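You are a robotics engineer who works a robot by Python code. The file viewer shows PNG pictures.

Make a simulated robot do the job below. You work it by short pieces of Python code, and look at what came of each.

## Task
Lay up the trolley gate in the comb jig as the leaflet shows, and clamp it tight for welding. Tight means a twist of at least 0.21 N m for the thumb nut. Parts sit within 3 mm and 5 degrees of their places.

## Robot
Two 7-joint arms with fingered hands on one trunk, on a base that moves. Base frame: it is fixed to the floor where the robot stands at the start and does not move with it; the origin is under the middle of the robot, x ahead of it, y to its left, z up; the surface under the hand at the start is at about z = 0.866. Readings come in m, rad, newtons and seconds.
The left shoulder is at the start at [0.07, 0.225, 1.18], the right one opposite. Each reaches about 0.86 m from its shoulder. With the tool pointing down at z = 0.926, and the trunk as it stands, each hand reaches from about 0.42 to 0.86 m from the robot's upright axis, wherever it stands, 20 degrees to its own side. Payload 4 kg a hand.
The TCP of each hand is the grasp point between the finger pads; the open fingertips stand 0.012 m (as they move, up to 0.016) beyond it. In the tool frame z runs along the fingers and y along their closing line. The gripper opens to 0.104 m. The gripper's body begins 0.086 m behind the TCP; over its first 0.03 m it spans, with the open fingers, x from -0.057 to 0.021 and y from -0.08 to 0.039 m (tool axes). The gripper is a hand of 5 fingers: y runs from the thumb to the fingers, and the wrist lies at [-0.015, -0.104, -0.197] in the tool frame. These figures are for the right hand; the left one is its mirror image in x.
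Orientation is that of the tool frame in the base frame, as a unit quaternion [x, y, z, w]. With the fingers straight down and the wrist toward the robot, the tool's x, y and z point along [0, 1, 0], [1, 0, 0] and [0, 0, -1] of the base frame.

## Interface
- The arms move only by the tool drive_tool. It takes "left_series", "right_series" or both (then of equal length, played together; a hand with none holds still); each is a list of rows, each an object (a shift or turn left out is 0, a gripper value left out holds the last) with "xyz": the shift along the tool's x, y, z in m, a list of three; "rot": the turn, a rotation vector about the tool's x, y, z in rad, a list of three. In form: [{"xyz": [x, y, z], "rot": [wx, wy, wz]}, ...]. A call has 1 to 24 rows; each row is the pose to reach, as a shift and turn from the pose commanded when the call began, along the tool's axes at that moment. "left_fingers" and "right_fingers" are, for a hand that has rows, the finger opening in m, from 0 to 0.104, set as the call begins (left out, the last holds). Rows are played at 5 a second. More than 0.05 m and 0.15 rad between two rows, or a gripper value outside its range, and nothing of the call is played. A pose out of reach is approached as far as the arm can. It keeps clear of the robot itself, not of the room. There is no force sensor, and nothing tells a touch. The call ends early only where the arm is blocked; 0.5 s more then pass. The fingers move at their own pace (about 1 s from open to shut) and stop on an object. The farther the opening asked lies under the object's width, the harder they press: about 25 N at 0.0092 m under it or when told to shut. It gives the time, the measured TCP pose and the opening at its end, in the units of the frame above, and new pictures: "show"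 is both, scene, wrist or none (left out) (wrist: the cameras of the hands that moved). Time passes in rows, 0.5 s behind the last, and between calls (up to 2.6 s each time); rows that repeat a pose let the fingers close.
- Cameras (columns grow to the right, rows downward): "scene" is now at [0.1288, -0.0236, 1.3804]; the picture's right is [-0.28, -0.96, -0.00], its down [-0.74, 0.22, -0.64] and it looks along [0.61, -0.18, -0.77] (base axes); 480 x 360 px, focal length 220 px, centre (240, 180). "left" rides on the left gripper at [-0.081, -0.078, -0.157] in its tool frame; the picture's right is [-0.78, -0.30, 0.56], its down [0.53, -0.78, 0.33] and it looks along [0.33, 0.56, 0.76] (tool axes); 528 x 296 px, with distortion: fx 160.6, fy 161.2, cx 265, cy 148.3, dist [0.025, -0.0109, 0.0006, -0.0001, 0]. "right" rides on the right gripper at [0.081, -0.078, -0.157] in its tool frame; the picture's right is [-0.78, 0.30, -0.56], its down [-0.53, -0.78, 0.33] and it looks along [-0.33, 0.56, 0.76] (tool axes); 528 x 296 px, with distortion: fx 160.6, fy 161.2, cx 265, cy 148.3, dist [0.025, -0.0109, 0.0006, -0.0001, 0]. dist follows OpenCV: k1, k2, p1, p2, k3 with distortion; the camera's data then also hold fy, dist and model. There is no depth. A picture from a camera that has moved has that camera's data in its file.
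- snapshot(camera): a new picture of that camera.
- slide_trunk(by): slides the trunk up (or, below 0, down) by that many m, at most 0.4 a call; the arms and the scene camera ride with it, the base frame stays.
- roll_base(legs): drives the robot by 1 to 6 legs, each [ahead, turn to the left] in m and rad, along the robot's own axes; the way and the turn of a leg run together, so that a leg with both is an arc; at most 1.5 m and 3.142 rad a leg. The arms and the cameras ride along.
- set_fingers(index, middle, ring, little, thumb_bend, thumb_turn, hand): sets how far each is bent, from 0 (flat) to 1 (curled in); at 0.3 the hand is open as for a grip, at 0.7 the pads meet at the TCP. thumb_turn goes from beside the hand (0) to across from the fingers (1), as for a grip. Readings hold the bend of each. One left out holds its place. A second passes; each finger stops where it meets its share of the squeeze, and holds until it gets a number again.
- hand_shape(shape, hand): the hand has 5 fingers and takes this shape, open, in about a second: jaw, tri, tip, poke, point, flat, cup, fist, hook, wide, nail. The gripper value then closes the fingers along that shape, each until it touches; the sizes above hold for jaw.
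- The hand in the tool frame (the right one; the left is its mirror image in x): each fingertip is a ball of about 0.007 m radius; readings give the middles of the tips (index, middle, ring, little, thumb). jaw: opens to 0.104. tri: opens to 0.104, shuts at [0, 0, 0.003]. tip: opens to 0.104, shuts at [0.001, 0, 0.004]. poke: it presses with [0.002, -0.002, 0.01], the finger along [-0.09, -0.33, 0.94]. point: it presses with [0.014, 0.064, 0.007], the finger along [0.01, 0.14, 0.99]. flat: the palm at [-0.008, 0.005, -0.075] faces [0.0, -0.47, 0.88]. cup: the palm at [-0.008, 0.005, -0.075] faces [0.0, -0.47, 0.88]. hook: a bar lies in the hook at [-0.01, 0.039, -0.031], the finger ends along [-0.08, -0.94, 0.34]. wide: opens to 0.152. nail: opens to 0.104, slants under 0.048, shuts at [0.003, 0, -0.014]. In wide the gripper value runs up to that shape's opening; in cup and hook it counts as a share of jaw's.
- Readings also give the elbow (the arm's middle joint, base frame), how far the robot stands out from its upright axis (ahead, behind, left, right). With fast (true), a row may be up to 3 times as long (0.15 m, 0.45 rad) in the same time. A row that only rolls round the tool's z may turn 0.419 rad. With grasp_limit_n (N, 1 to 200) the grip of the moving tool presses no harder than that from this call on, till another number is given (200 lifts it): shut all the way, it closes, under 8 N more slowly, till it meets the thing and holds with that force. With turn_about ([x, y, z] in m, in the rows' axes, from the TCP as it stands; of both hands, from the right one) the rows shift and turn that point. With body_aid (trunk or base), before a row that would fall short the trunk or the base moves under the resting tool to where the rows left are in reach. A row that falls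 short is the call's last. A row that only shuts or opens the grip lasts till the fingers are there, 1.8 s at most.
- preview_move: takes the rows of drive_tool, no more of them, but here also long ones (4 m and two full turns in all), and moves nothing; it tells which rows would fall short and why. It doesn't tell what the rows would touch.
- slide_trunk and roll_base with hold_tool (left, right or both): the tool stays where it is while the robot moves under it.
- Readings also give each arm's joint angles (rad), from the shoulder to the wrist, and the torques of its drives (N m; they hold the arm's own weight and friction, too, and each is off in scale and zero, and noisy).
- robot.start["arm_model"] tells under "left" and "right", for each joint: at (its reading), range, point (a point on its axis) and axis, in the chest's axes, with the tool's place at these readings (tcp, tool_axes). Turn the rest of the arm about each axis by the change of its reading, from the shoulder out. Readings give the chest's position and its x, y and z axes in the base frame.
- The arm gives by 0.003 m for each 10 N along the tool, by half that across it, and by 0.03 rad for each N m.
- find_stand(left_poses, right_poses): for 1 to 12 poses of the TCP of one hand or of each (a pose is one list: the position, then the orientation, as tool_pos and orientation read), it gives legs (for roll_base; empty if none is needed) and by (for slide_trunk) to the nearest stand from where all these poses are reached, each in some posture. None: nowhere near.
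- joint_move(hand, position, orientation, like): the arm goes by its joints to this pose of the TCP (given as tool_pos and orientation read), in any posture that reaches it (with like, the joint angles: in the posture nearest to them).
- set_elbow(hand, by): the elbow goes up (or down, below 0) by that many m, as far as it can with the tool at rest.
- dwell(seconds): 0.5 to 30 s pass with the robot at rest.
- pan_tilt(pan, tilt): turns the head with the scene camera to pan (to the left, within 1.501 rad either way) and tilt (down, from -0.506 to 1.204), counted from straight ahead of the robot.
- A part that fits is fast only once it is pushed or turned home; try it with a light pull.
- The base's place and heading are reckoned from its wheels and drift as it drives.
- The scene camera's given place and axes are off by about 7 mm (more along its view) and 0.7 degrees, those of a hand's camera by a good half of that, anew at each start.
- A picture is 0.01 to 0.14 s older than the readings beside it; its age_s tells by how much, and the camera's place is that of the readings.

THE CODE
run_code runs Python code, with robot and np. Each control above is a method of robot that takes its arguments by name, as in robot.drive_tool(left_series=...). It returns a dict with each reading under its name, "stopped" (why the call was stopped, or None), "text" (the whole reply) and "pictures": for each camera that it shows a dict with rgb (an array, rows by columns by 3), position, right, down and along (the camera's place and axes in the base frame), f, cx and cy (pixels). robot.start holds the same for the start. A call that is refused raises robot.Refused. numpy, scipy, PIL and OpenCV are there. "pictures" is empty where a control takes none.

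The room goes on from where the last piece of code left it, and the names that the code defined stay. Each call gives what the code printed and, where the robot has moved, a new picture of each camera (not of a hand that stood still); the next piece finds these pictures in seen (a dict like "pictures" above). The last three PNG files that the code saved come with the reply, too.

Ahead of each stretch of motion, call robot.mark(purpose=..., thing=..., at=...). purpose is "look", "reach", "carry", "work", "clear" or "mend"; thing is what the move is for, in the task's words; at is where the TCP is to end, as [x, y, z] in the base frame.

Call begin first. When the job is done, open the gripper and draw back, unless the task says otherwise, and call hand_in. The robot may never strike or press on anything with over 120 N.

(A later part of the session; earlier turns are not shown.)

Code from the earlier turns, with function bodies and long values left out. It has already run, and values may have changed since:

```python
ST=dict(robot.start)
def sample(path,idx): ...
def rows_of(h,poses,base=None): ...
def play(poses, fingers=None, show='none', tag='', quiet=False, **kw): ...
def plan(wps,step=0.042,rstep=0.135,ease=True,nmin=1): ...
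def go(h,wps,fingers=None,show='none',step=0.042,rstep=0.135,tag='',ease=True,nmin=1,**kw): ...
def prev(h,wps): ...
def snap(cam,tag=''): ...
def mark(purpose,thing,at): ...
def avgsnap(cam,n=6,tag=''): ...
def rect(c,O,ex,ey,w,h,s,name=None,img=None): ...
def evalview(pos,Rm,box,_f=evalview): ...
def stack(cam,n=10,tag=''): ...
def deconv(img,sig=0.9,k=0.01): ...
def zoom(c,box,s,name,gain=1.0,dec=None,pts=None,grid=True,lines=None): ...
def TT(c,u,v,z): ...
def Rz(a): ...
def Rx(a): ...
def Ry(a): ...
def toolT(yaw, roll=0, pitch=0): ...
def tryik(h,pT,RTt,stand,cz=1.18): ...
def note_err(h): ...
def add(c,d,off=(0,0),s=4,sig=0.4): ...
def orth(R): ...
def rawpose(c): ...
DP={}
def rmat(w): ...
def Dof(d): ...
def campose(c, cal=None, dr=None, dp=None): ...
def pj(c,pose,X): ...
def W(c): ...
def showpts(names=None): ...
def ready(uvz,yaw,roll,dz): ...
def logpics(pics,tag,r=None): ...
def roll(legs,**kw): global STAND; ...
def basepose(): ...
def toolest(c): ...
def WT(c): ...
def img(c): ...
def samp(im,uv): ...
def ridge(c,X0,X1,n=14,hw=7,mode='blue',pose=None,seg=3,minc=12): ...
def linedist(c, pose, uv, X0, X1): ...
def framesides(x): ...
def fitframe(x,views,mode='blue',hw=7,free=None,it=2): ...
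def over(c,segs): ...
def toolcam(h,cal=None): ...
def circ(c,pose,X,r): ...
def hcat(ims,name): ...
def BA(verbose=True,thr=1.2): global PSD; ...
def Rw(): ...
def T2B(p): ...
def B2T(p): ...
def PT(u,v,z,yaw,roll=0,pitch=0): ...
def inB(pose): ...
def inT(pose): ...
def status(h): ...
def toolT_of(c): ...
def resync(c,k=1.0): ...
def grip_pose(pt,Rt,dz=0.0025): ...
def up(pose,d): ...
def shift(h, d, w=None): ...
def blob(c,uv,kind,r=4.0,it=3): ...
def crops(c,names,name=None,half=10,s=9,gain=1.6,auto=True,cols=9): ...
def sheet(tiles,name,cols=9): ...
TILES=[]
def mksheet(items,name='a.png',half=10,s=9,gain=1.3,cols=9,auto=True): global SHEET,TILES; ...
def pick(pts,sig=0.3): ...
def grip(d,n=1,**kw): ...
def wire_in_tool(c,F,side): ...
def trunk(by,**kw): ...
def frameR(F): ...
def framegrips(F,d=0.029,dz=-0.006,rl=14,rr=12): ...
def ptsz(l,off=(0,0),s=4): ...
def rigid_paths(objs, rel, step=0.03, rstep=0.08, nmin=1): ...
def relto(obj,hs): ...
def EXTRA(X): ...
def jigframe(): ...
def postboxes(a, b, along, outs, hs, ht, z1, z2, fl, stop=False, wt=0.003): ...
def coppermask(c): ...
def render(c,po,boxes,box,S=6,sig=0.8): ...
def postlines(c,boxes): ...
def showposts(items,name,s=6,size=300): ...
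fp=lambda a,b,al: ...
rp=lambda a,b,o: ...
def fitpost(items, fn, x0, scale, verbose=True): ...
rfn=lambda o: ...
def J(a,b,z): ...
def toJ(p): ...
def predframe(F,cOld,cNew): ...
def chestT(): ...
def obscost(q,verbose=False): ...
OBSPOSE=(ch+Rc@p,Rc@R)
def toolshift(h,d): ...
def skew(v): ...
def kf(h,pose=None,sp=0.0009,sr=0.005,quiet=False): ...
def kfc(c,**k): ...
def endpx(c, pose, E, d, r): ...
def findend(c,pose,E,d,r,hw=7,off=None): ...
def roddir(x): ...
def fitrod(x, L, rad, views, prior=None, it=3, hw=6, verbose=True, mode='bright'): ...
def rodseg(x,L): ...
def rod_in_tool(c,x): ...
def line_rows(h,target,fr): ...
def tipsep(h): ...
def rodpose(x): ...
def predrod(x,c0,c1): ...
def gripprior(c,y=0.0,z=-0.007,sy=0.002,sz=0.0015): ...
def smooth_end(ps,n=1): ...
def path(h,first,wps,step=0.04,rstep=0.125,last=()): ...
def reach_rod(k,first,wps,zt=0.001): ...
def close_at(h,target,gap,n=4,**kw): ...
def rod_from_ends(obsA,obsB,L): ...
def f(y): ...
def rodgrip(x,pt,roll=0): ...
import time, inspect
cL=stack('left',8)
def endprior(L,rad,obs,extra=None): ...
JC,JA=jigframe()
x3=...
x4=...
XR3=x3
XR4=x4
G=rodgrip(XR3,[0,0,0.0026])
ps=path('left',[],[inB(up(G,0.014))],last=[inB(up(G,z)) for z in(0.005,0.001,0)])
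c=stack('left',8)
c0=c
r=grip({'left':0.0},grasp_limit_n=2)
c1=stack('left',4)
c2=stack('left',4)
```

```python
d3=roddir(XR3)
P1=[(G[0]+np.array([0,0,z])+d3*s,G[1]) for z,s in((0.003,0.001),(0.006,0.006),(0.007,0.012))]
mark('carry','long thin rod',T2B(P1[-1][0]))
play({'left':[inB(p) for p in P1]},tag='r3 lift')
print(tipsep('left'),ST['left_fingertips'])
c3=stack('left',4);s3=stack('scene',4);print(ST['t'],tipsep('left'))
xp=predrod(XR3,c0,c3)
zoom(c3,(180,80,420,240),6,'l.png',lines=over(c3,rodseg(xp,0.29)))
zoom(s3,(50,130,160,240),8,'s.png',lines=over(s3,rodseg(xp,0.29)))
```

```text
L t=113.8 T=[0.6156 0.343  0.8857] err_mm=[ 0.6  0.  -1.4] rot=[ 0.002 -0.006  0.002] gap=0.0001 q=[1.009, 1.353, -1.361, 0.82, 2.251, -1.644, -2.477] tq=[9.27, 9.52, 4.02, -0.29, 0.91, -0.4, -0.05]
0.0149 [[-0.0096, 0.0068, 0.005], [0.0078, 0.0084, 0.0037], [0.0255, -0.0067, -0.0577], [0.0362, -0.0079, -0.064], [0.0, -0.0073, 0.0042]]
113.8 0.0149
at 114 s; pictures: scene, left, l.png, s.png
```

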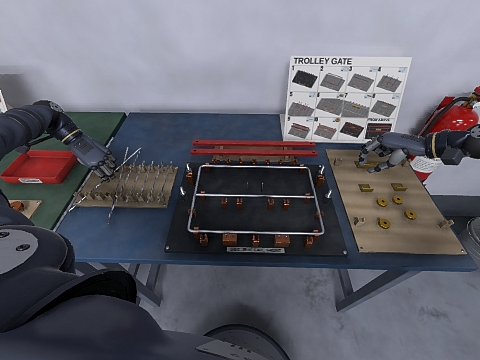

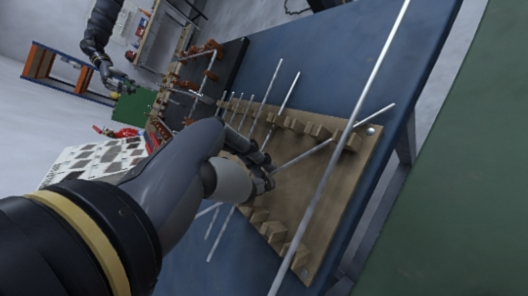

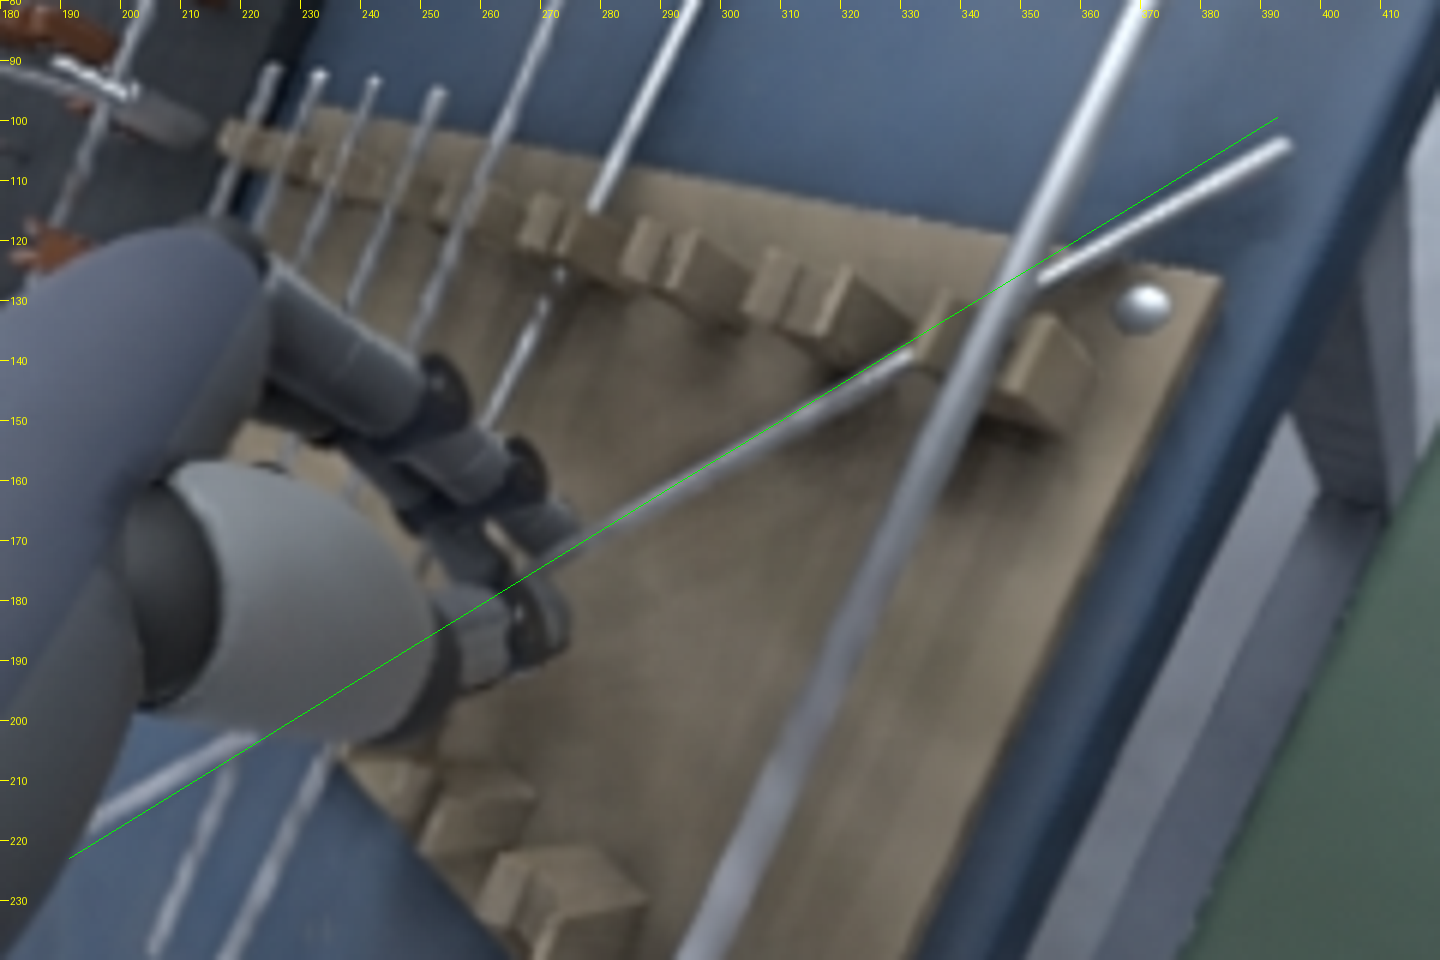

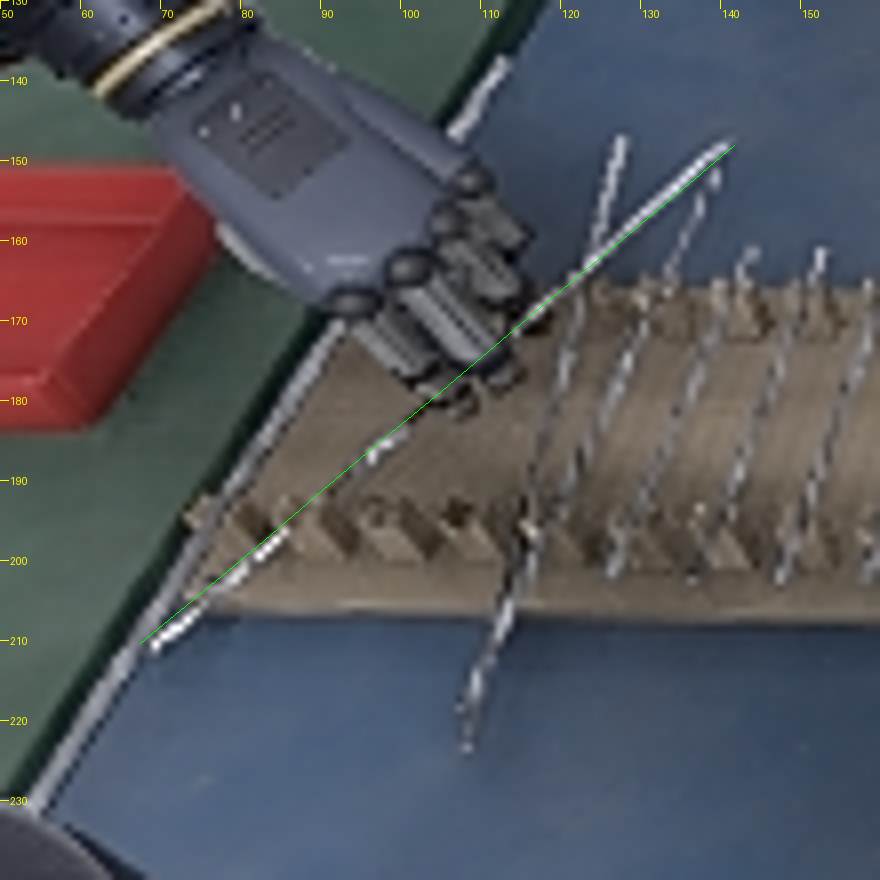

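```python
xi=xp.copy();xi[4]+=0.04
x=fitrod(xi,0.29,0.002,[(c3,[(-0.14,-0.11),(-0.075,-0.02),(0.09,0.13)],[-1]),(s3,[(0.05,0.13),(-0.14,-0.09)],[1,-1])],it=3,hw=5)
print(xp,x,rodseg(x,0.29));print(rod_in_tool(c3,x))
XR3b=x
A=zoom(c3,(290,90,410,170),8,None,lines=over(c3,rodseg(x,0.29)),gain=1.4);B=zoom(c0,(275,90,395,170),8,None,gain=1.4)
hcat([A,B],'l.png')
```

```text
lines [(108, 14, 0.05, 0.31), (109, 16, -0.02, 0.11)] ends [(108, -1, -0.01), (109, 1, 1.07), (109, -1, 0.45)]
[ 0.6159  0.3427  0.8832 -0.6094  0.1385] [ 0.6152  0.3424  0.883  -0.6201  0.1839] [(array([0.4992, 0.4252, 0.8565]), array([0.7312, 0.2595, 0.9095]))]
(array([-0.0007,  0.0004,  0.0027]), array([ 0.999 ,  0.0118, -0.0422]))
at 114 s; pictures: l.png
```

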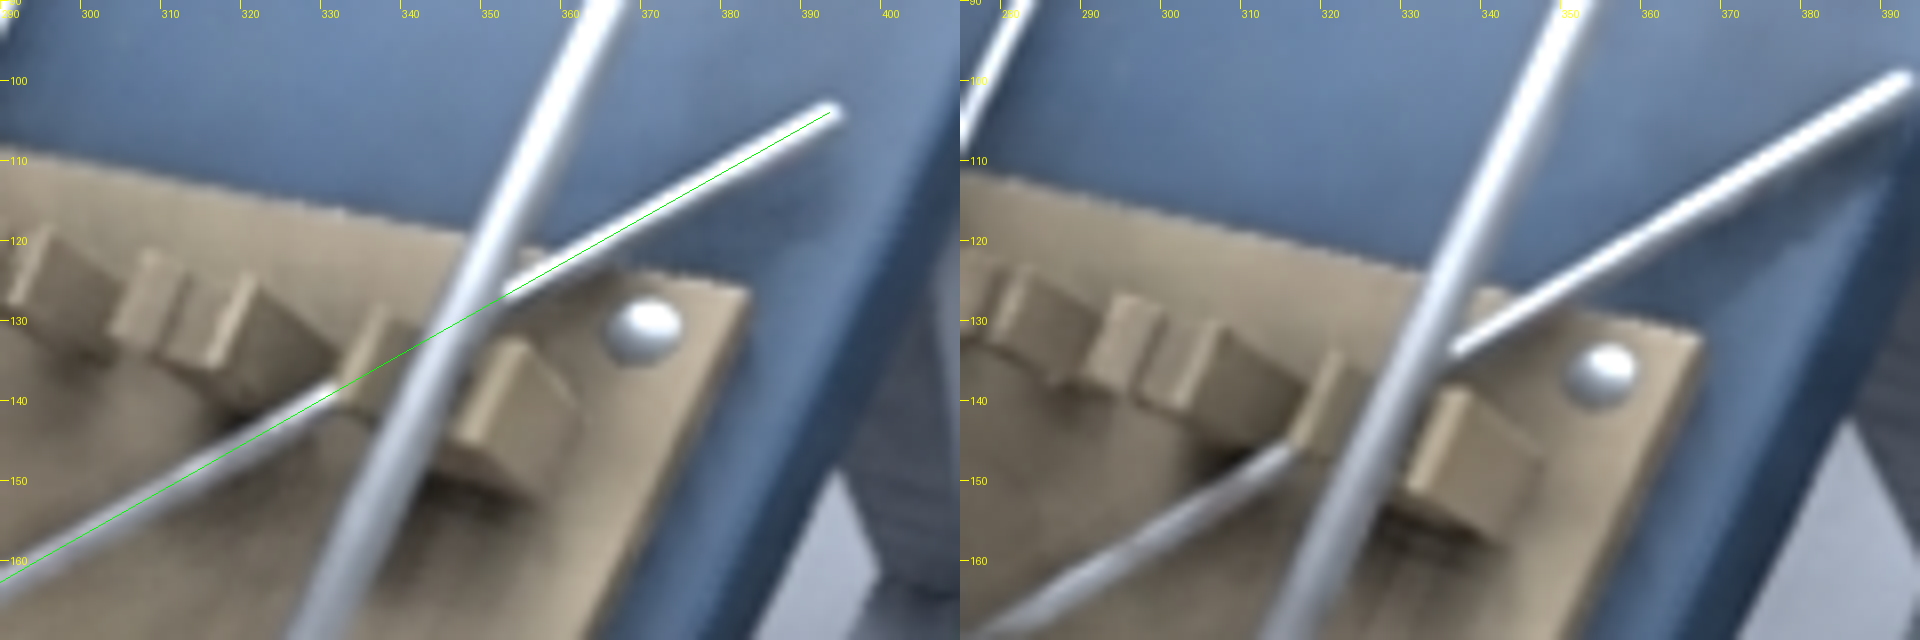

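```python
o0=rodpose(XR3b);rel=relto(o0,['left'])
d=roddir(XR3b);Q=XR3b[:3]-d*0.087;print(Q)
def ob(s,sl,qz):
    x=np.r_[0,0,0,XR3b[3],np.radians(sl)];x[:3]=np.r_[Q[:2],qz]+roddir(x)*s;return rodpose(x)
objs=[o0,ob(0.105,11.5,0.869),ob(0.13,12,0.873),ob(0.157,12,0.878),rodpose(np.r_[0.672,0.296,0.930,XR3b[3],np.radians(10)]),rodpose(np.r_[0.66,0.26,0.955,np.radians(-25),np.radians(5)]),rodpose(np.r_[0.60,0.12,0.965,np.radians(JA),0])]
print([np.round(o[0],3) for o in objs])
ps=rigid_paths(objs,rel,step=0.03,rstep=0.10);print(len(ps['left']))
pv=robot.preview_move(left_series=rows_of('left',ps['left']));print(pv['text'][:400])
for b in(-0.135,0,0.135):
    print(b,tryik('left',J(0,b,0.905),toolT(-90.3),(0.033,-0.082,-22.5),1.226))
```

```text
[0.5456 0.3921 0.8671]
[array([0.615, 0.342, 0.883]), array([0.629, 0.332, 0.89 ]), array([0.649, 0.318, 0.9  ]), array([0.671, 0.303, 0.911]), array([0.672, 0.296, 0.93 ]), array([0.66 , 0.26 , 0.955]), array([0.6  , 0.12 , 0.965])]
12
every row is in reach
left fingertips at the last pose, as now bent (base frame): [[0.605, -0.012, 0.964], [0.621, -0.017, 0.965], [0.644, -0.006, 1.026], [0.655, -0.007, 1.031], [0.617, 0.001, 0.965]]
-0.135 e=0mm er=0.00 marg=0.77 q=[ 0.84  0.41 -0.9   1.6   1.09 -1.24 -0.33] elbow=[0.45 0.12 1.03]
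0 e=0mm er=0.00 marg=0.66 q=[ 0.67  0.77 -0.76  1.86  1.28 -1.21 -0.44] elbow=[0.42 0.24 1.04]
0.135 e=0mm er=0.00 marg=0.58 q=[ 0.33  1.09 -0.44  1.94  1.53 -1.16 -0.72] elbow=[0.36 0.34 1.08]
at 114 s; pictures: scene
```

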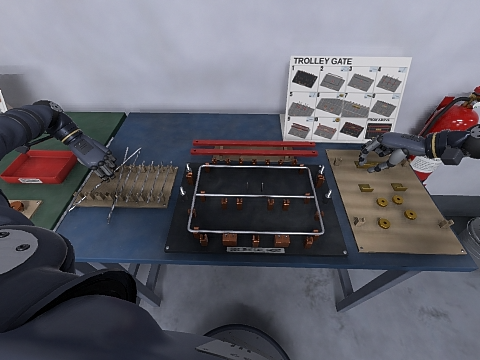

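```python
objs=objs[:5]+[rodpose(np.r_[0.655,0.265,0.948,np.radians(-25),np.radians(5)]),rodpose(np.r_[0.61,0.19,0.952,np.radians(JA),0])]
ps=rigid_paths(objs,rel,step=0.028,rstep=0.11);print(len(ps['left']))
mark('carry','long thin rod',ps['left'][-1][0])
play(ps,tag='r3 out')
print(tipsep('left'),ST['left_fingertips'])
c4=stack('left',4);s4=stack('scene',4);print(ST['t'],tipsep('left'))
xp=predrod(XR3b,c3,c4)
zoom(c4,(140,40,440,260),5,'l.png',lines=over(c4,rodseg(xp,0.29)))
zoom(s4,(80,100,220,230),7,'s.png',lines=over(s4,rodseg(xp,0.29)))
```

```text
11
L t=116.6 T=[0.6097 0.19   0.9563] err_mm=[-0.5 -0.4  0.1] rot=[-0.007  0.004 -0.001] gap=0.0001 q=[1.084, 1.513, -1.279, 1.501, 2.215, -1.223, -1.356] tq=[8.57, 7.89, 5.95, 0.17, 1.17, 0.22, -0.08]
0.0153 [[-0.0096, 0.0068, 0.005], [0.0078, 0.0084, 0.0037], [0.0244, -0.0063, -0.0588], [0.0362, -0.0079, -0.064], [-0.0004, -0.0077, 0.0037]]
116.6 0.0153
at 117 s; pictures: scene, left, l.png, s.png
```

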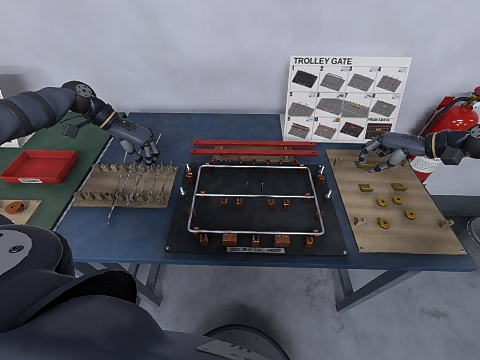

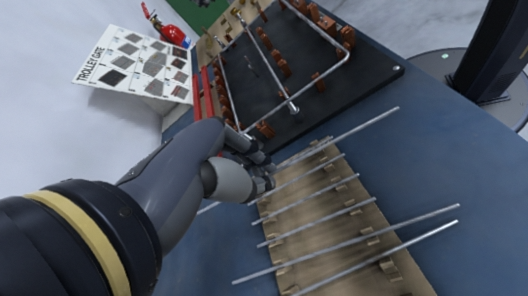

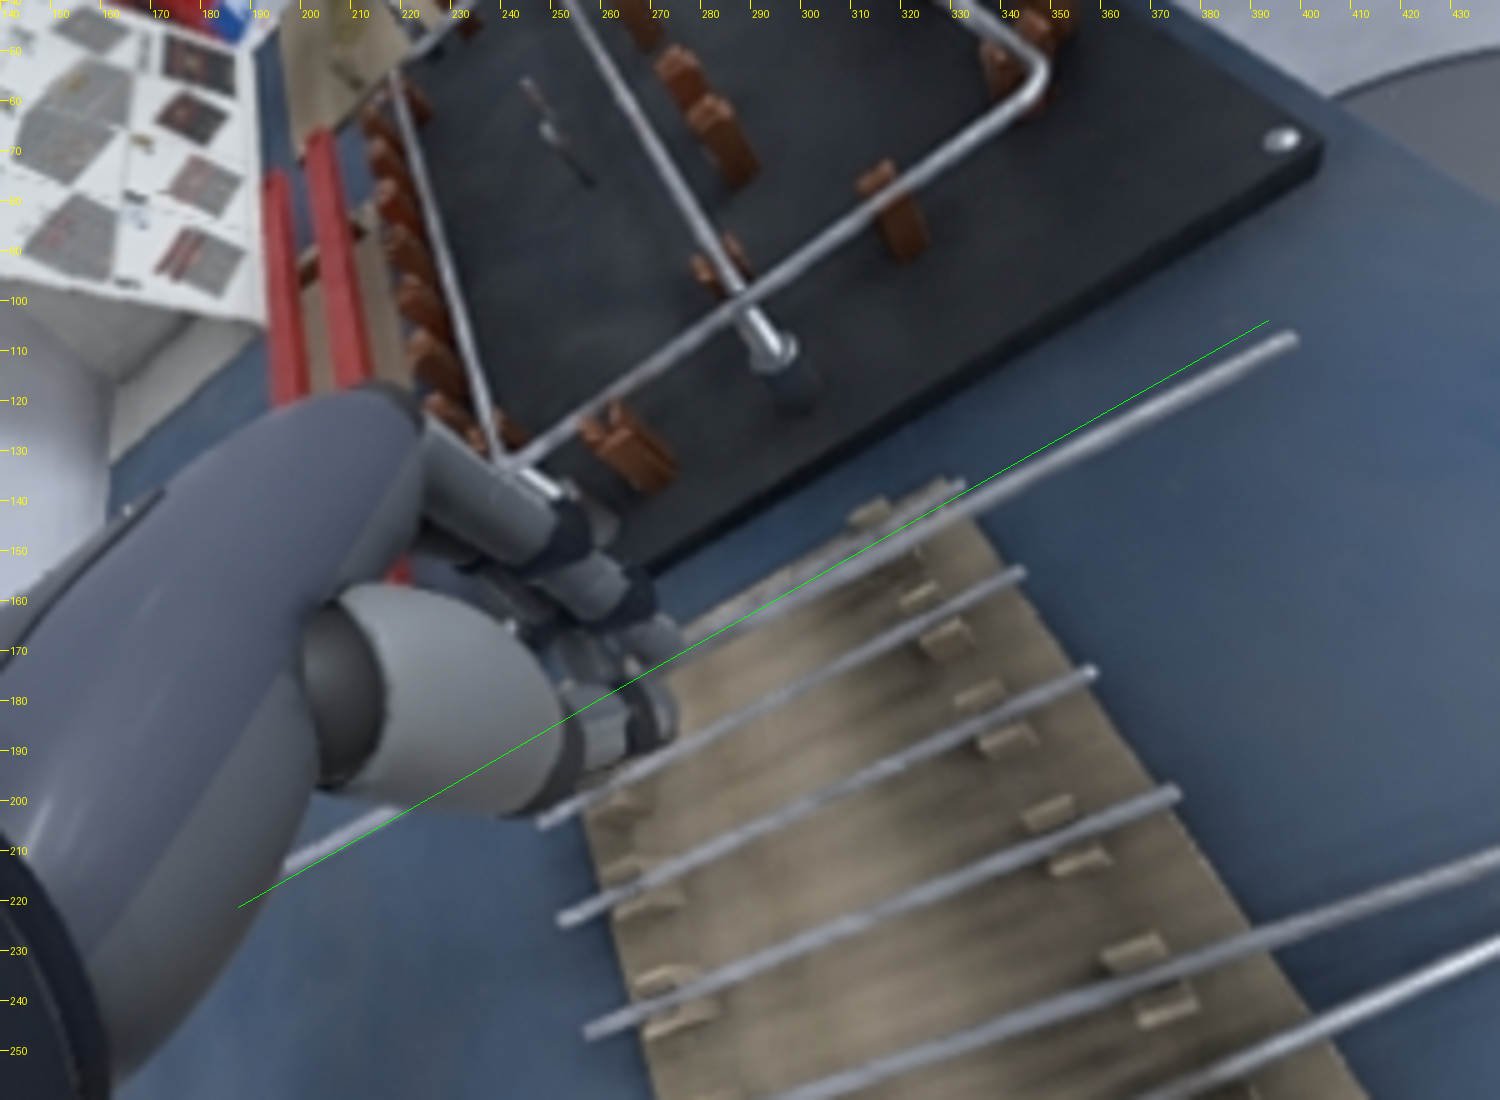

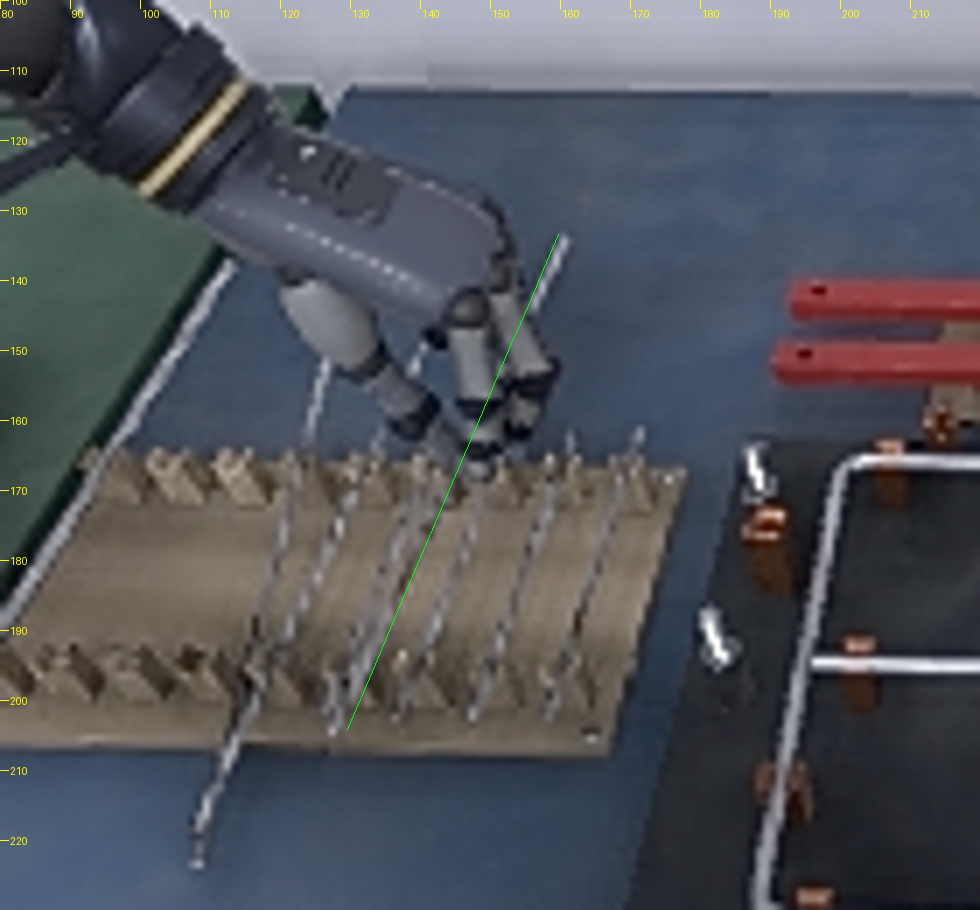

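```python
xi=xp.copy();xi[3]-=0.035
x=fitrod(xi,0.29,0.002,[(c4,[(-0.14,-0.095),(-0.05,-0.02),(0.1,0.13)],[-1]),(s4,[(0.10,0.14)],[1])],it=3,hw=5,prior=endprior(0.29,0.002,[(s4,-1,(127.3,204.6),0.5)]))
print(xp,x,rodseg(x,0.29));print(rod_in_tool(c4,x))
XH=x;cH=c4
A=zoom(c4,(180,90,420,230),4,None,lines=over(c4,rodseg(x,0.29)));B=zoom(s4,(110,125,180,215),7,None,lines=over(s4,rodseg(x,0.29)))
hcat([A,B],'l.png')
print(inT(OBSPOSE) if True else 0)
```

```text
lines [(110, 10, -0.04, 0.94), (111, 5, -0.06, 0.04)] ends [(110, -1, 0.09), (111, 1, 0.67)]
[ 0.609   0.1894  0.9533 -0.0078 -0.0061] [ 0.6084  0.1895  0.953  -0.0394 -0.0051] [(array([0.4635, 0.1952, 0.9538]), array([0.7533, 0.1838, 0.9523]))]
(array([-0.0013,  0.0003,  0.0031]), array([ 0.9981,  0.0435, -0.043 ]))
(array([ 0.668 , -0.3171,  0.9758]), array([[-0.789 ,  0.6144, -0.0014],
       [ 0.5786,  0.7438,  0.3348],
       [ 0.2067,  0.2634, -0.9423]]))
at 117 s; pictures: l.png
```

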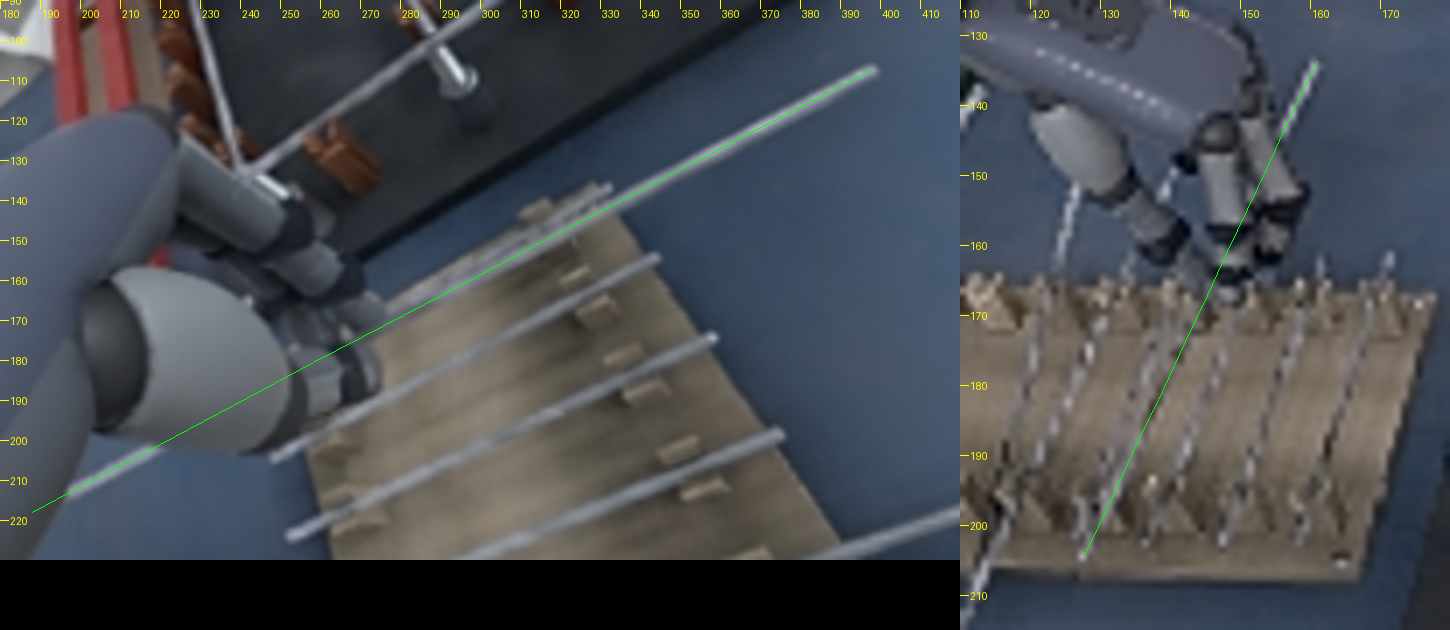

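```python
def jrod(a,b,z,slope=0): return np.r_[J(a,b,z),np.radians(JA),np.radians(slope)]
def relrod(h,c,x):
    # hand pose in the rod's frame, from a picture of that hand
    p,R=toolT_of(c);o,Ro=rodpose(x);return {h:(Ro.T@(p-o),Ro.T@R)}
def handfor(rel,x,h='left'):
    o,Ro=rodpose(x);return inB((o+Ro@rel[h][0],Ro@rel[h][1]))
kfc(c4)
rel=relrod('left',c4,XH)
wps=[handfor(rel,jrod(0.01,0.16,0.95)),handfor(rel,jrod(0,-0.08,0.935)),handfor(rel,jrod(0,-0.128,0.922))]
ps=path('left',[handfor(rel,np.r_[0.606,0.175,0.953,-0.03,0])],wps,last=[handfor(rel,jrod(0,-0.134,0.917)),handfor(rel,jrod(0,-0.135,0.915))],step=0.042)
print(len(ps))
mark('carry','long thin rod',ps[-1][0])
play({'left':ps},tag='r3 hover');print(tipsep('left'))
c5=stack('left',6);s5=stack('scene',6);r5=stack('right',6)
xp=predrod(XH,c4,c5)
zoom(c5,(140,40,440,260),5,'l.png',lines=over(c5,rodseg(xp,0.29)))
zoom(s5,(230,130,360,260),7,'s.png',lines=over(s5,rodseg(xp,0.29)))
zoom(r5,(0,40,280,220),5,'r.png',lines=over(r5,rodseg(xp,0.29)))
```

```text
left kf z [-0.3 -0.6 -0.1] [-5.8  2.9 -1.2] d [-0.1 -0.2 -0. ] [-0.4  0.2 -0.2]
14
L t=119.9 T=[ 0.5434 -0.2707  0.919 ] err_mm=[-0.4 -1.4  1. ] rot=[ 0.001 -0.001 -0.003] gap=0.0001 q=[1.274, 0.559, -1.487, 1.604, 1.442, -0.864, -0.136] tq=[17.29, 1.66, 6.74, 2.19, 0.49, 0.82, -0.05]
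0.0153
at 120 s; pictures: scene, left, l.png, s.png, r.png
```

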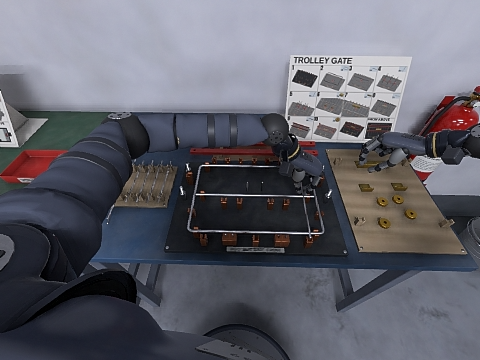

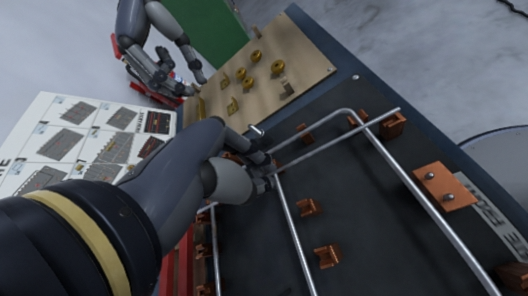

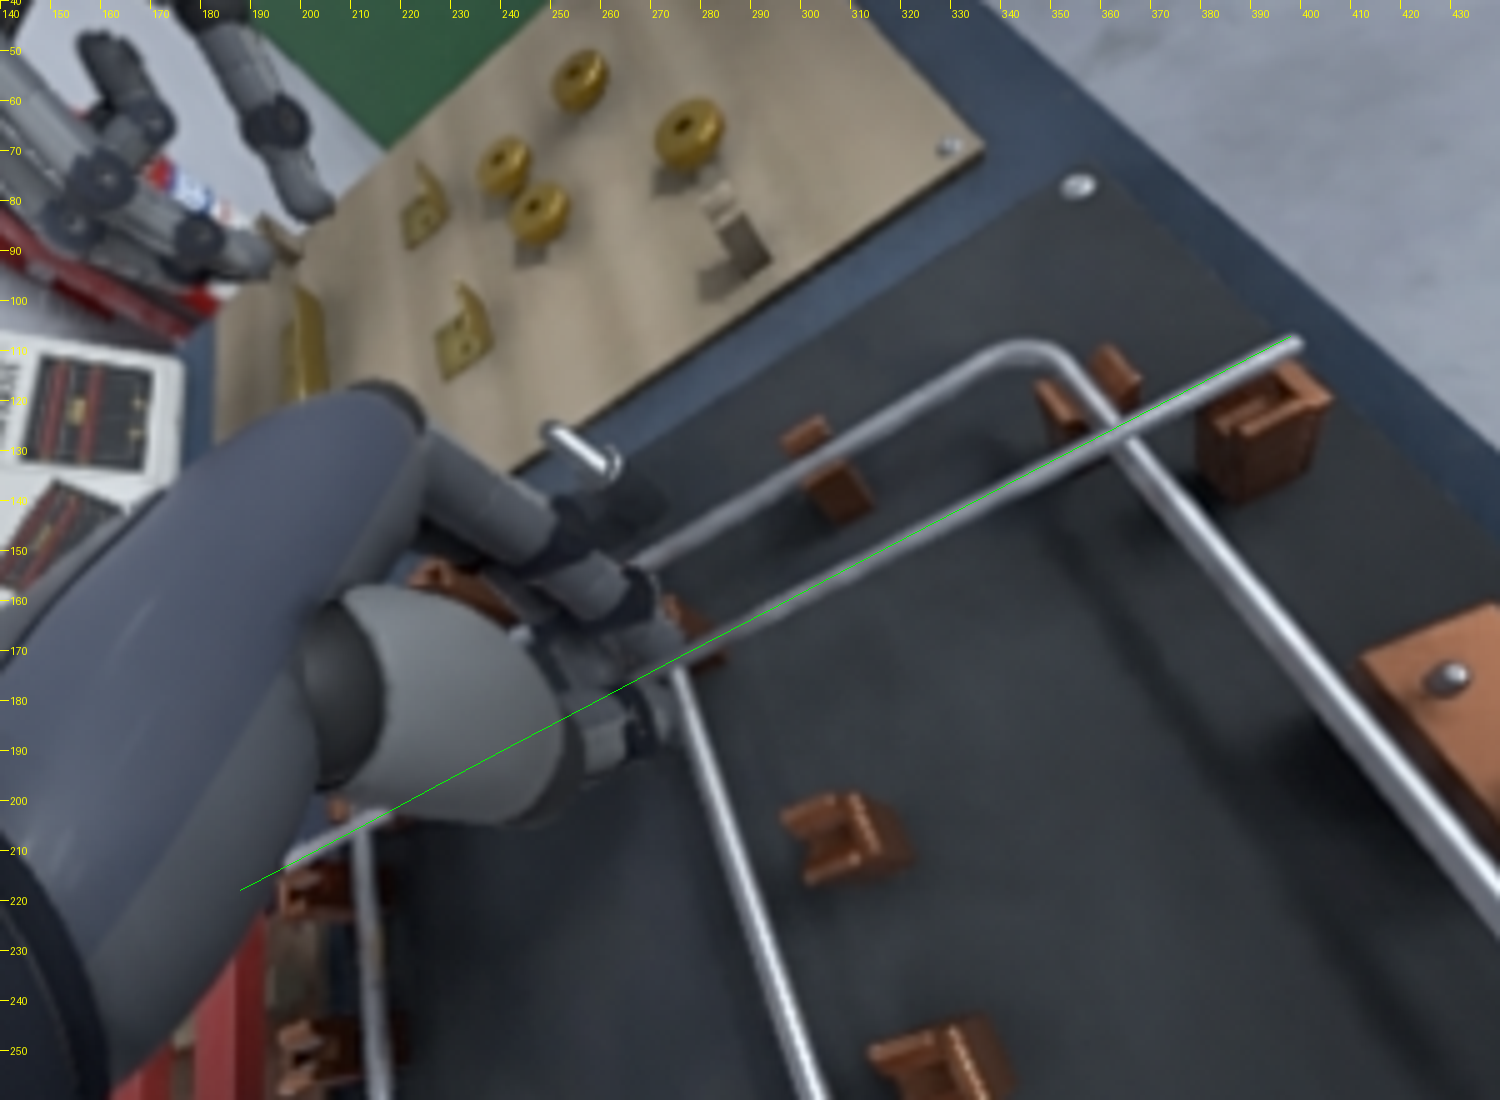

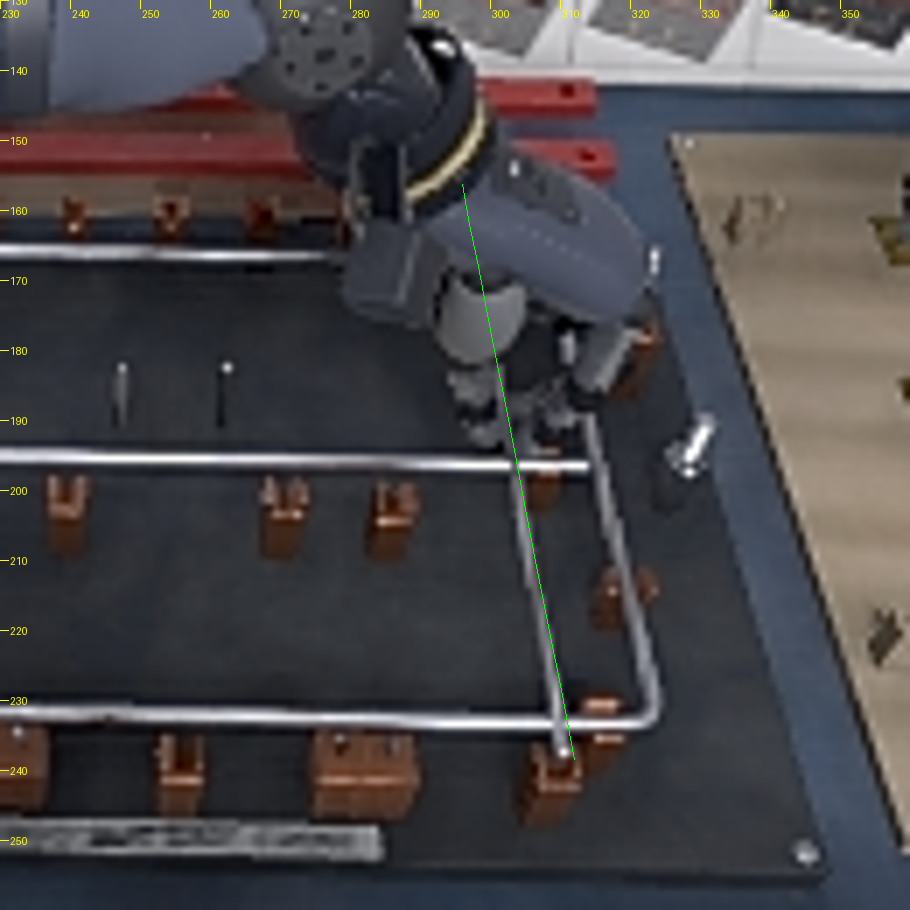

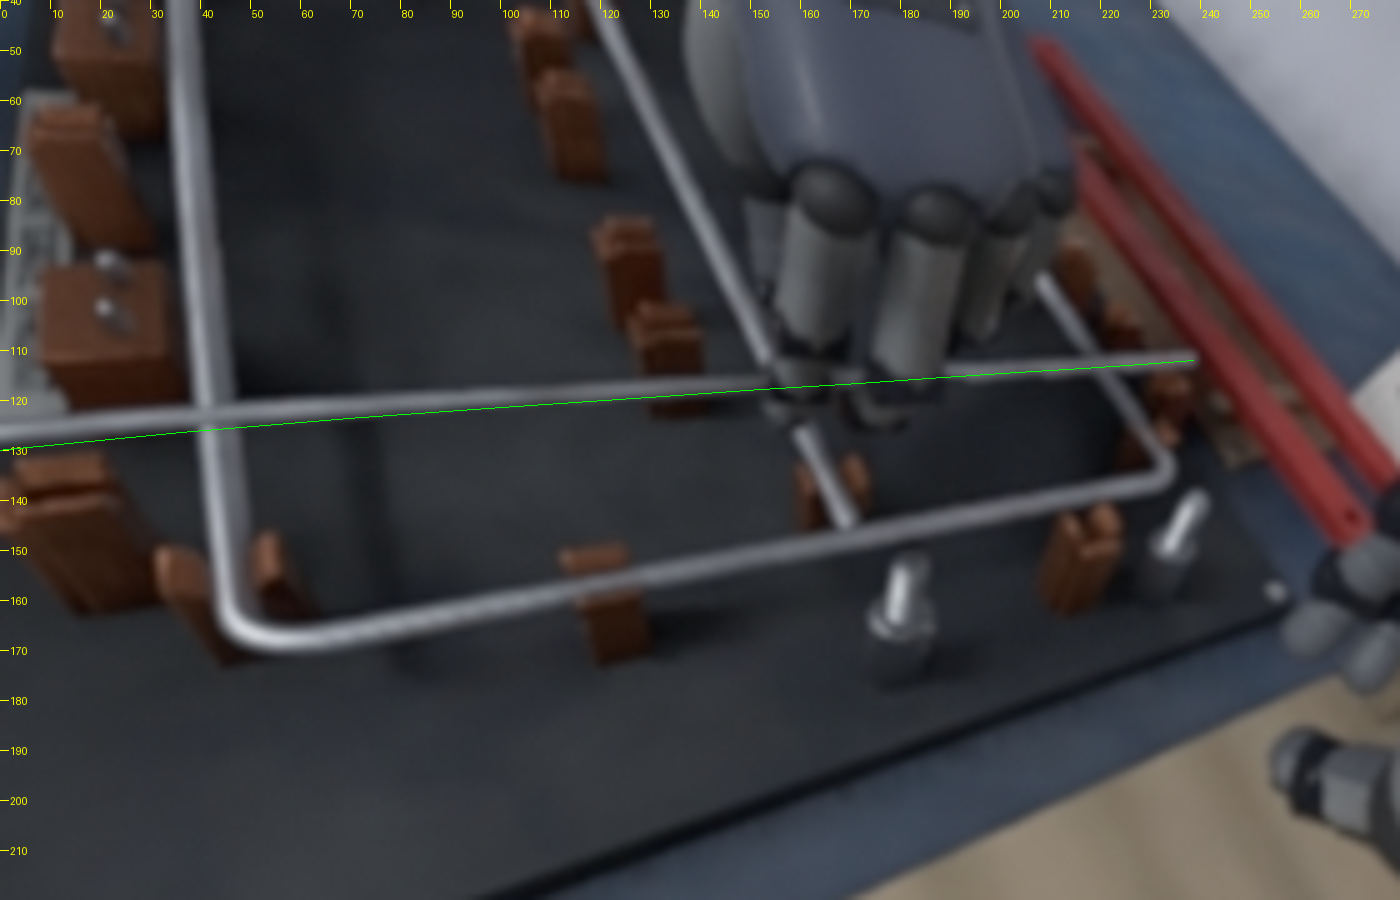

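```python
mksheet([(c5,'sFR stFR t3 t4 t1 t2 trFL n1 n2 n3 n4 trFR'),(r5,'sBR stFR stBR t3 t4 t1 t2 hAR n1 trFL sFR ta1 ta2 pl1 pl2'),(s5,'sFL sFR stFL stFR stBL hAL hAR pinL pinR n4 n1')],'a.png',half=9,s=9,cols=10)
print([(i,t[0]['cam'],t[1]) for i,t in enumerate(TILES)]);print(TILES[0][1:])
```

```text
[(0, 'left', 'sFR'), (1, 'left', 'stFR'), (2, 'left', 't3'), (3, 'left', 't4'), (4, 'left', 'trFL'), (5, 'left', 'n1'), (6, 'left', 'n2'), (7, 'left', 'n3'), (8, 'left', 'n4'), (9, 'left', 'trFR'), (10, 'right', 'sBR'), (11, 'right', 'stFR'), (12, 'right', 'stBR'), (13, 'right', 't3'), (14, 'right', 't4'), (15, 'right', 't1'), (16, 'right', 't2'), (17, 'right', 'hAR'), (18, 'right', 'n1'), (19, 'right', 'trFL'), (20, 'right', 'sFR'), (21, 'right', 'ta1'), (22, 'right', 'ta2'), (23, 'right', 'pl1'), (24, 'right', 'pl2'), (25, 'scene', 'sFL'), (26, 'scene', 'sFR'), (27, 'scene', 'stFL'), (28, 'scene', 'stFR'), (29, 'scene', 'stBL'), (30, 'scene', 'hAL'), (31, 'scene', 'hAR'), (32, 'scene', 'pinL'), (33, 'scene', 'pinR'), (34, 'scene', 'n4'), (35, 'scene', 'n1')]
('sFR', 347, 69, array([356.0568,  77.1097]))
at 120 s; pictures: a.png
```

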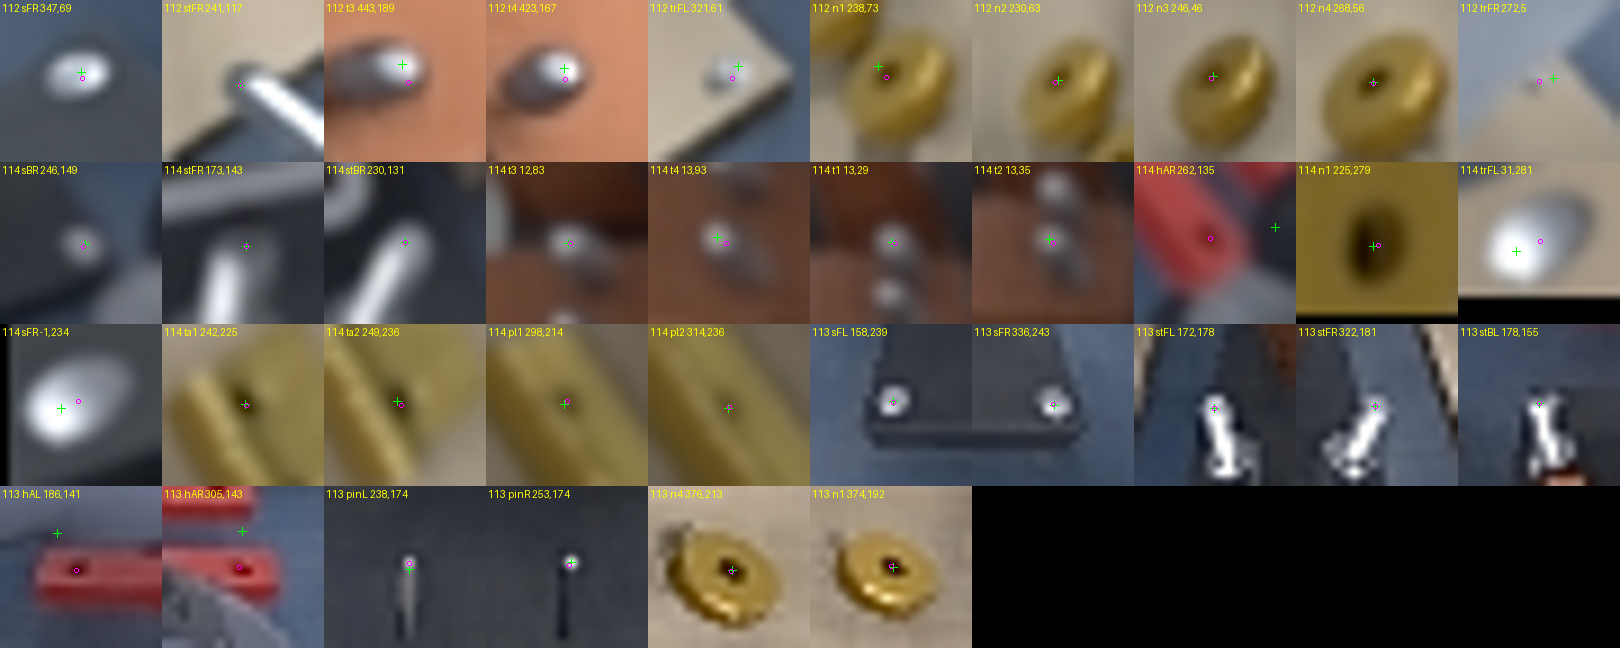

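```python
pick([(78,74),(241,81),(404,72),(564,73),(727,76),(886,73),(1056,79),(1212,76),(1373,81)],0.4)
pick([(81,245),(243,248),(405,243),(567,242),(720,240),(893,242),(1052,241),(1208,238),(1376,243),(1540,237),(80,400),(245,404),(399,403)],0.35)
pick([(893,402),(1054,405),(1214,407),(1375,406),(77,570),(241,568),(409,563),(571,563),(732,571),(893,566)],0.3)
t0=time.time();BA(False);print(time.time()-t0)
JC,JA=jigframe();print(JC,JA,[np.round(DP.get(c['id'])*1000,1) for c in(c5,s5,r5)])
def inJ(x,L):
    a,b=rodseg(x,L)[0];return 'ends J',np.round(toJ(a)*1000,1),np.round(toJ(b)*1000,1),'centre',np.round(toJ(x[:3])*1000,1)
xp=predrod(XH,c4,c5)
x=fitrod(xp,0.29,0.002,[(c5,[(-0.105,-0.03),(0.1,0.13)],[-1]),(s5,[(-0.115,-0.02)],[-1]),(r5,[(-0.11,-0.02),(0.04,0.10)],[1])],it=3,hw=6)
print(inJ(xp,.29));print(inJ(x,.29));print(rod_in_tool(c5,x))
A=zoom(c5,(340,90,420,150),8,None,lines=over(c5,rodseg(x,0.29)));B=zoom(r5,(190,90,260,150),8,None,lines=over(r5,rodseg(x,0.29)),gain=1.4);C=zoom(s5,(290,190,330,250),8,None,lines=over(s5,rodseg(x,0.29)))
hcat([A,B,C],'l.png')
```

```text
scene [ 0.3  7.1 -4.3 12.1  2.8  7.2] sd [0.9 1.1 0.8 1.6 1.2 0.8]
left [ 2.1  1.1 -2.1 -4.4 -4.8  1. ] sd [0.4 0.5 0.7 1.  0.9 0.9]
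right [-2.5 -1.1  2.5  0.4 -1.5 -5.1] sd [0.4 0.4 0.7 1.  0.9 0.8]
drift 2 [  1.   -1.6 -10.4]
drift 3 [-3.  -1.7  8.9]
drift 4 [-2.2 -0.3 -3.9]
drift 5 [-2.8 -0.3  1. ]
18.76498317718506
[ 0.5401 -0.1347  0.    ] -0.2708868944854768 [array([-0. ,  0.5, -0.1,  0.3,  0. ,  0. ]), array([-0. ,  0. , -0.1,  0. ,  0.1,  0. ]), array([ 0.1, -0.3,  0.2, -0.2, -0. , -0.2])]
  lines [(112, 12, 0.07, 1.06), (113, 10, -0.09, 0.12), (114, 18, -0.0, 0.19)] ends [(112, -1, 0.01), (113, -1, -0.04), (114, 1, -0.01)]
('ends J', array([-145.5, -136. ,  915.2]), array([ 144.5, -136.6,  915.6]), 'centre', array([  -0.5, -136.3,  915.4]))
('ends J', array([-144.7, -133.6,  917.5]), array([ 145.3, -137.1,  915.9]), 'centre', array([   0.3, -135.3,  916.7]))
(array([-0.0005, -0.0006,  0.0017]), array([ 0.9979,  0.0537, -0.036 ]))
at 120 s; pictures: l.png
```

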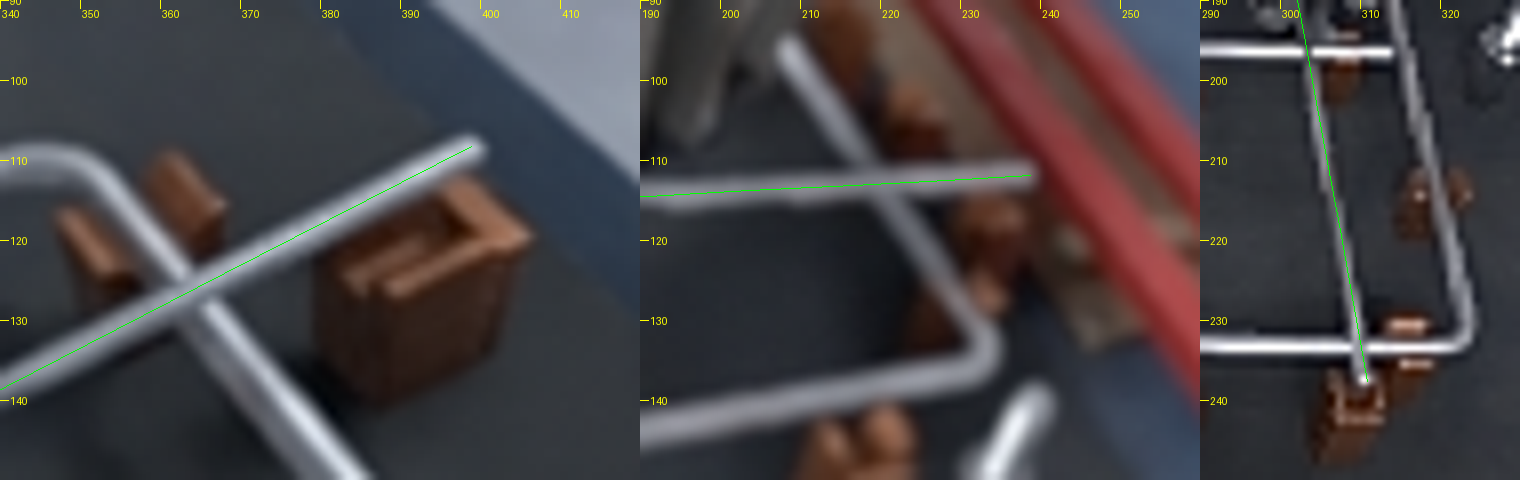

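```python
XH=x;cH=c5
def relcmd(h,x):
    # commanded hand pose in the measured rod's frame
    return relto(rodpose(x),[h])
rel=relcmd('left',XH)
ps=[handfor(rel,jrod(0,-0.135,z)) for z in(0.912,0.9065,0.904,0.9035)]
mark('carry','long thin rod',ps[-1][0])
play({'left':ps},tag='r3 low');print(tipsep('left'))
c6=stack('left',6);s6=stack('scene',6);r6=stack('right',6)
xp=jrod(0,-0.135,0.9035)
x=fitrod(xp,0.29,0.002,[(c6,[(-0.105,-0.03),(0.1,0.11)],[-1]),(s6,[(-0.11,-0.02)],[]),(r6,[(-0.11,-0.02),(0.04,0.10)],[1])],it=3,hw=6)
print(inJ(x,.29));print(rod_in_tool(c6,x))
A=zoom(c6,(340,80,420,140),8,None,lines=over(c6,rodseg(x,0.29)));B=zoom(r6,(140,90,260,150),8,None,lines=over(r6,rodseg(x,0.29)),gain=1.4);C=zoom(s6,(290,190,330,250),8,None,lines=over(s6,rodseg(x,0.29)))
hcat([A,B,C],'l.png')
```

```text
L t=120.9 T=[ 0.5438 -0.2699  0.9062] err_mm=[ 0.2 -0.9  1.4] rot=[ 0.002 -0.004  0.003] gap=0.0001 q=[1.253, 0.56, -1.496, 1.6, 1.405, -0.84, -0.119] tq=[15.91, 0.81, 5.68, 1.49, 0.34, 0.79, -0.07]
0.0153
  lines [(115, 12, 0.16, 0.11), (116, 11, -0.33, 0.12), (117, 18, 0.01, 0.11)] ends [(115, -1, 0.06), (117, 1, 0.28)]
('ends J', array([-143.8, -134.4,  903.9]), array([ 146.1, -133.6,  905.6]), 'centre', array([   1.1, -134. ,  904.7]))
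(array([-0.0002, -0.0007,  0.0011]), array([ 0.9977,  0.055 , -0.0393]))
at 121 s; pictures: scene, left, l.png
```

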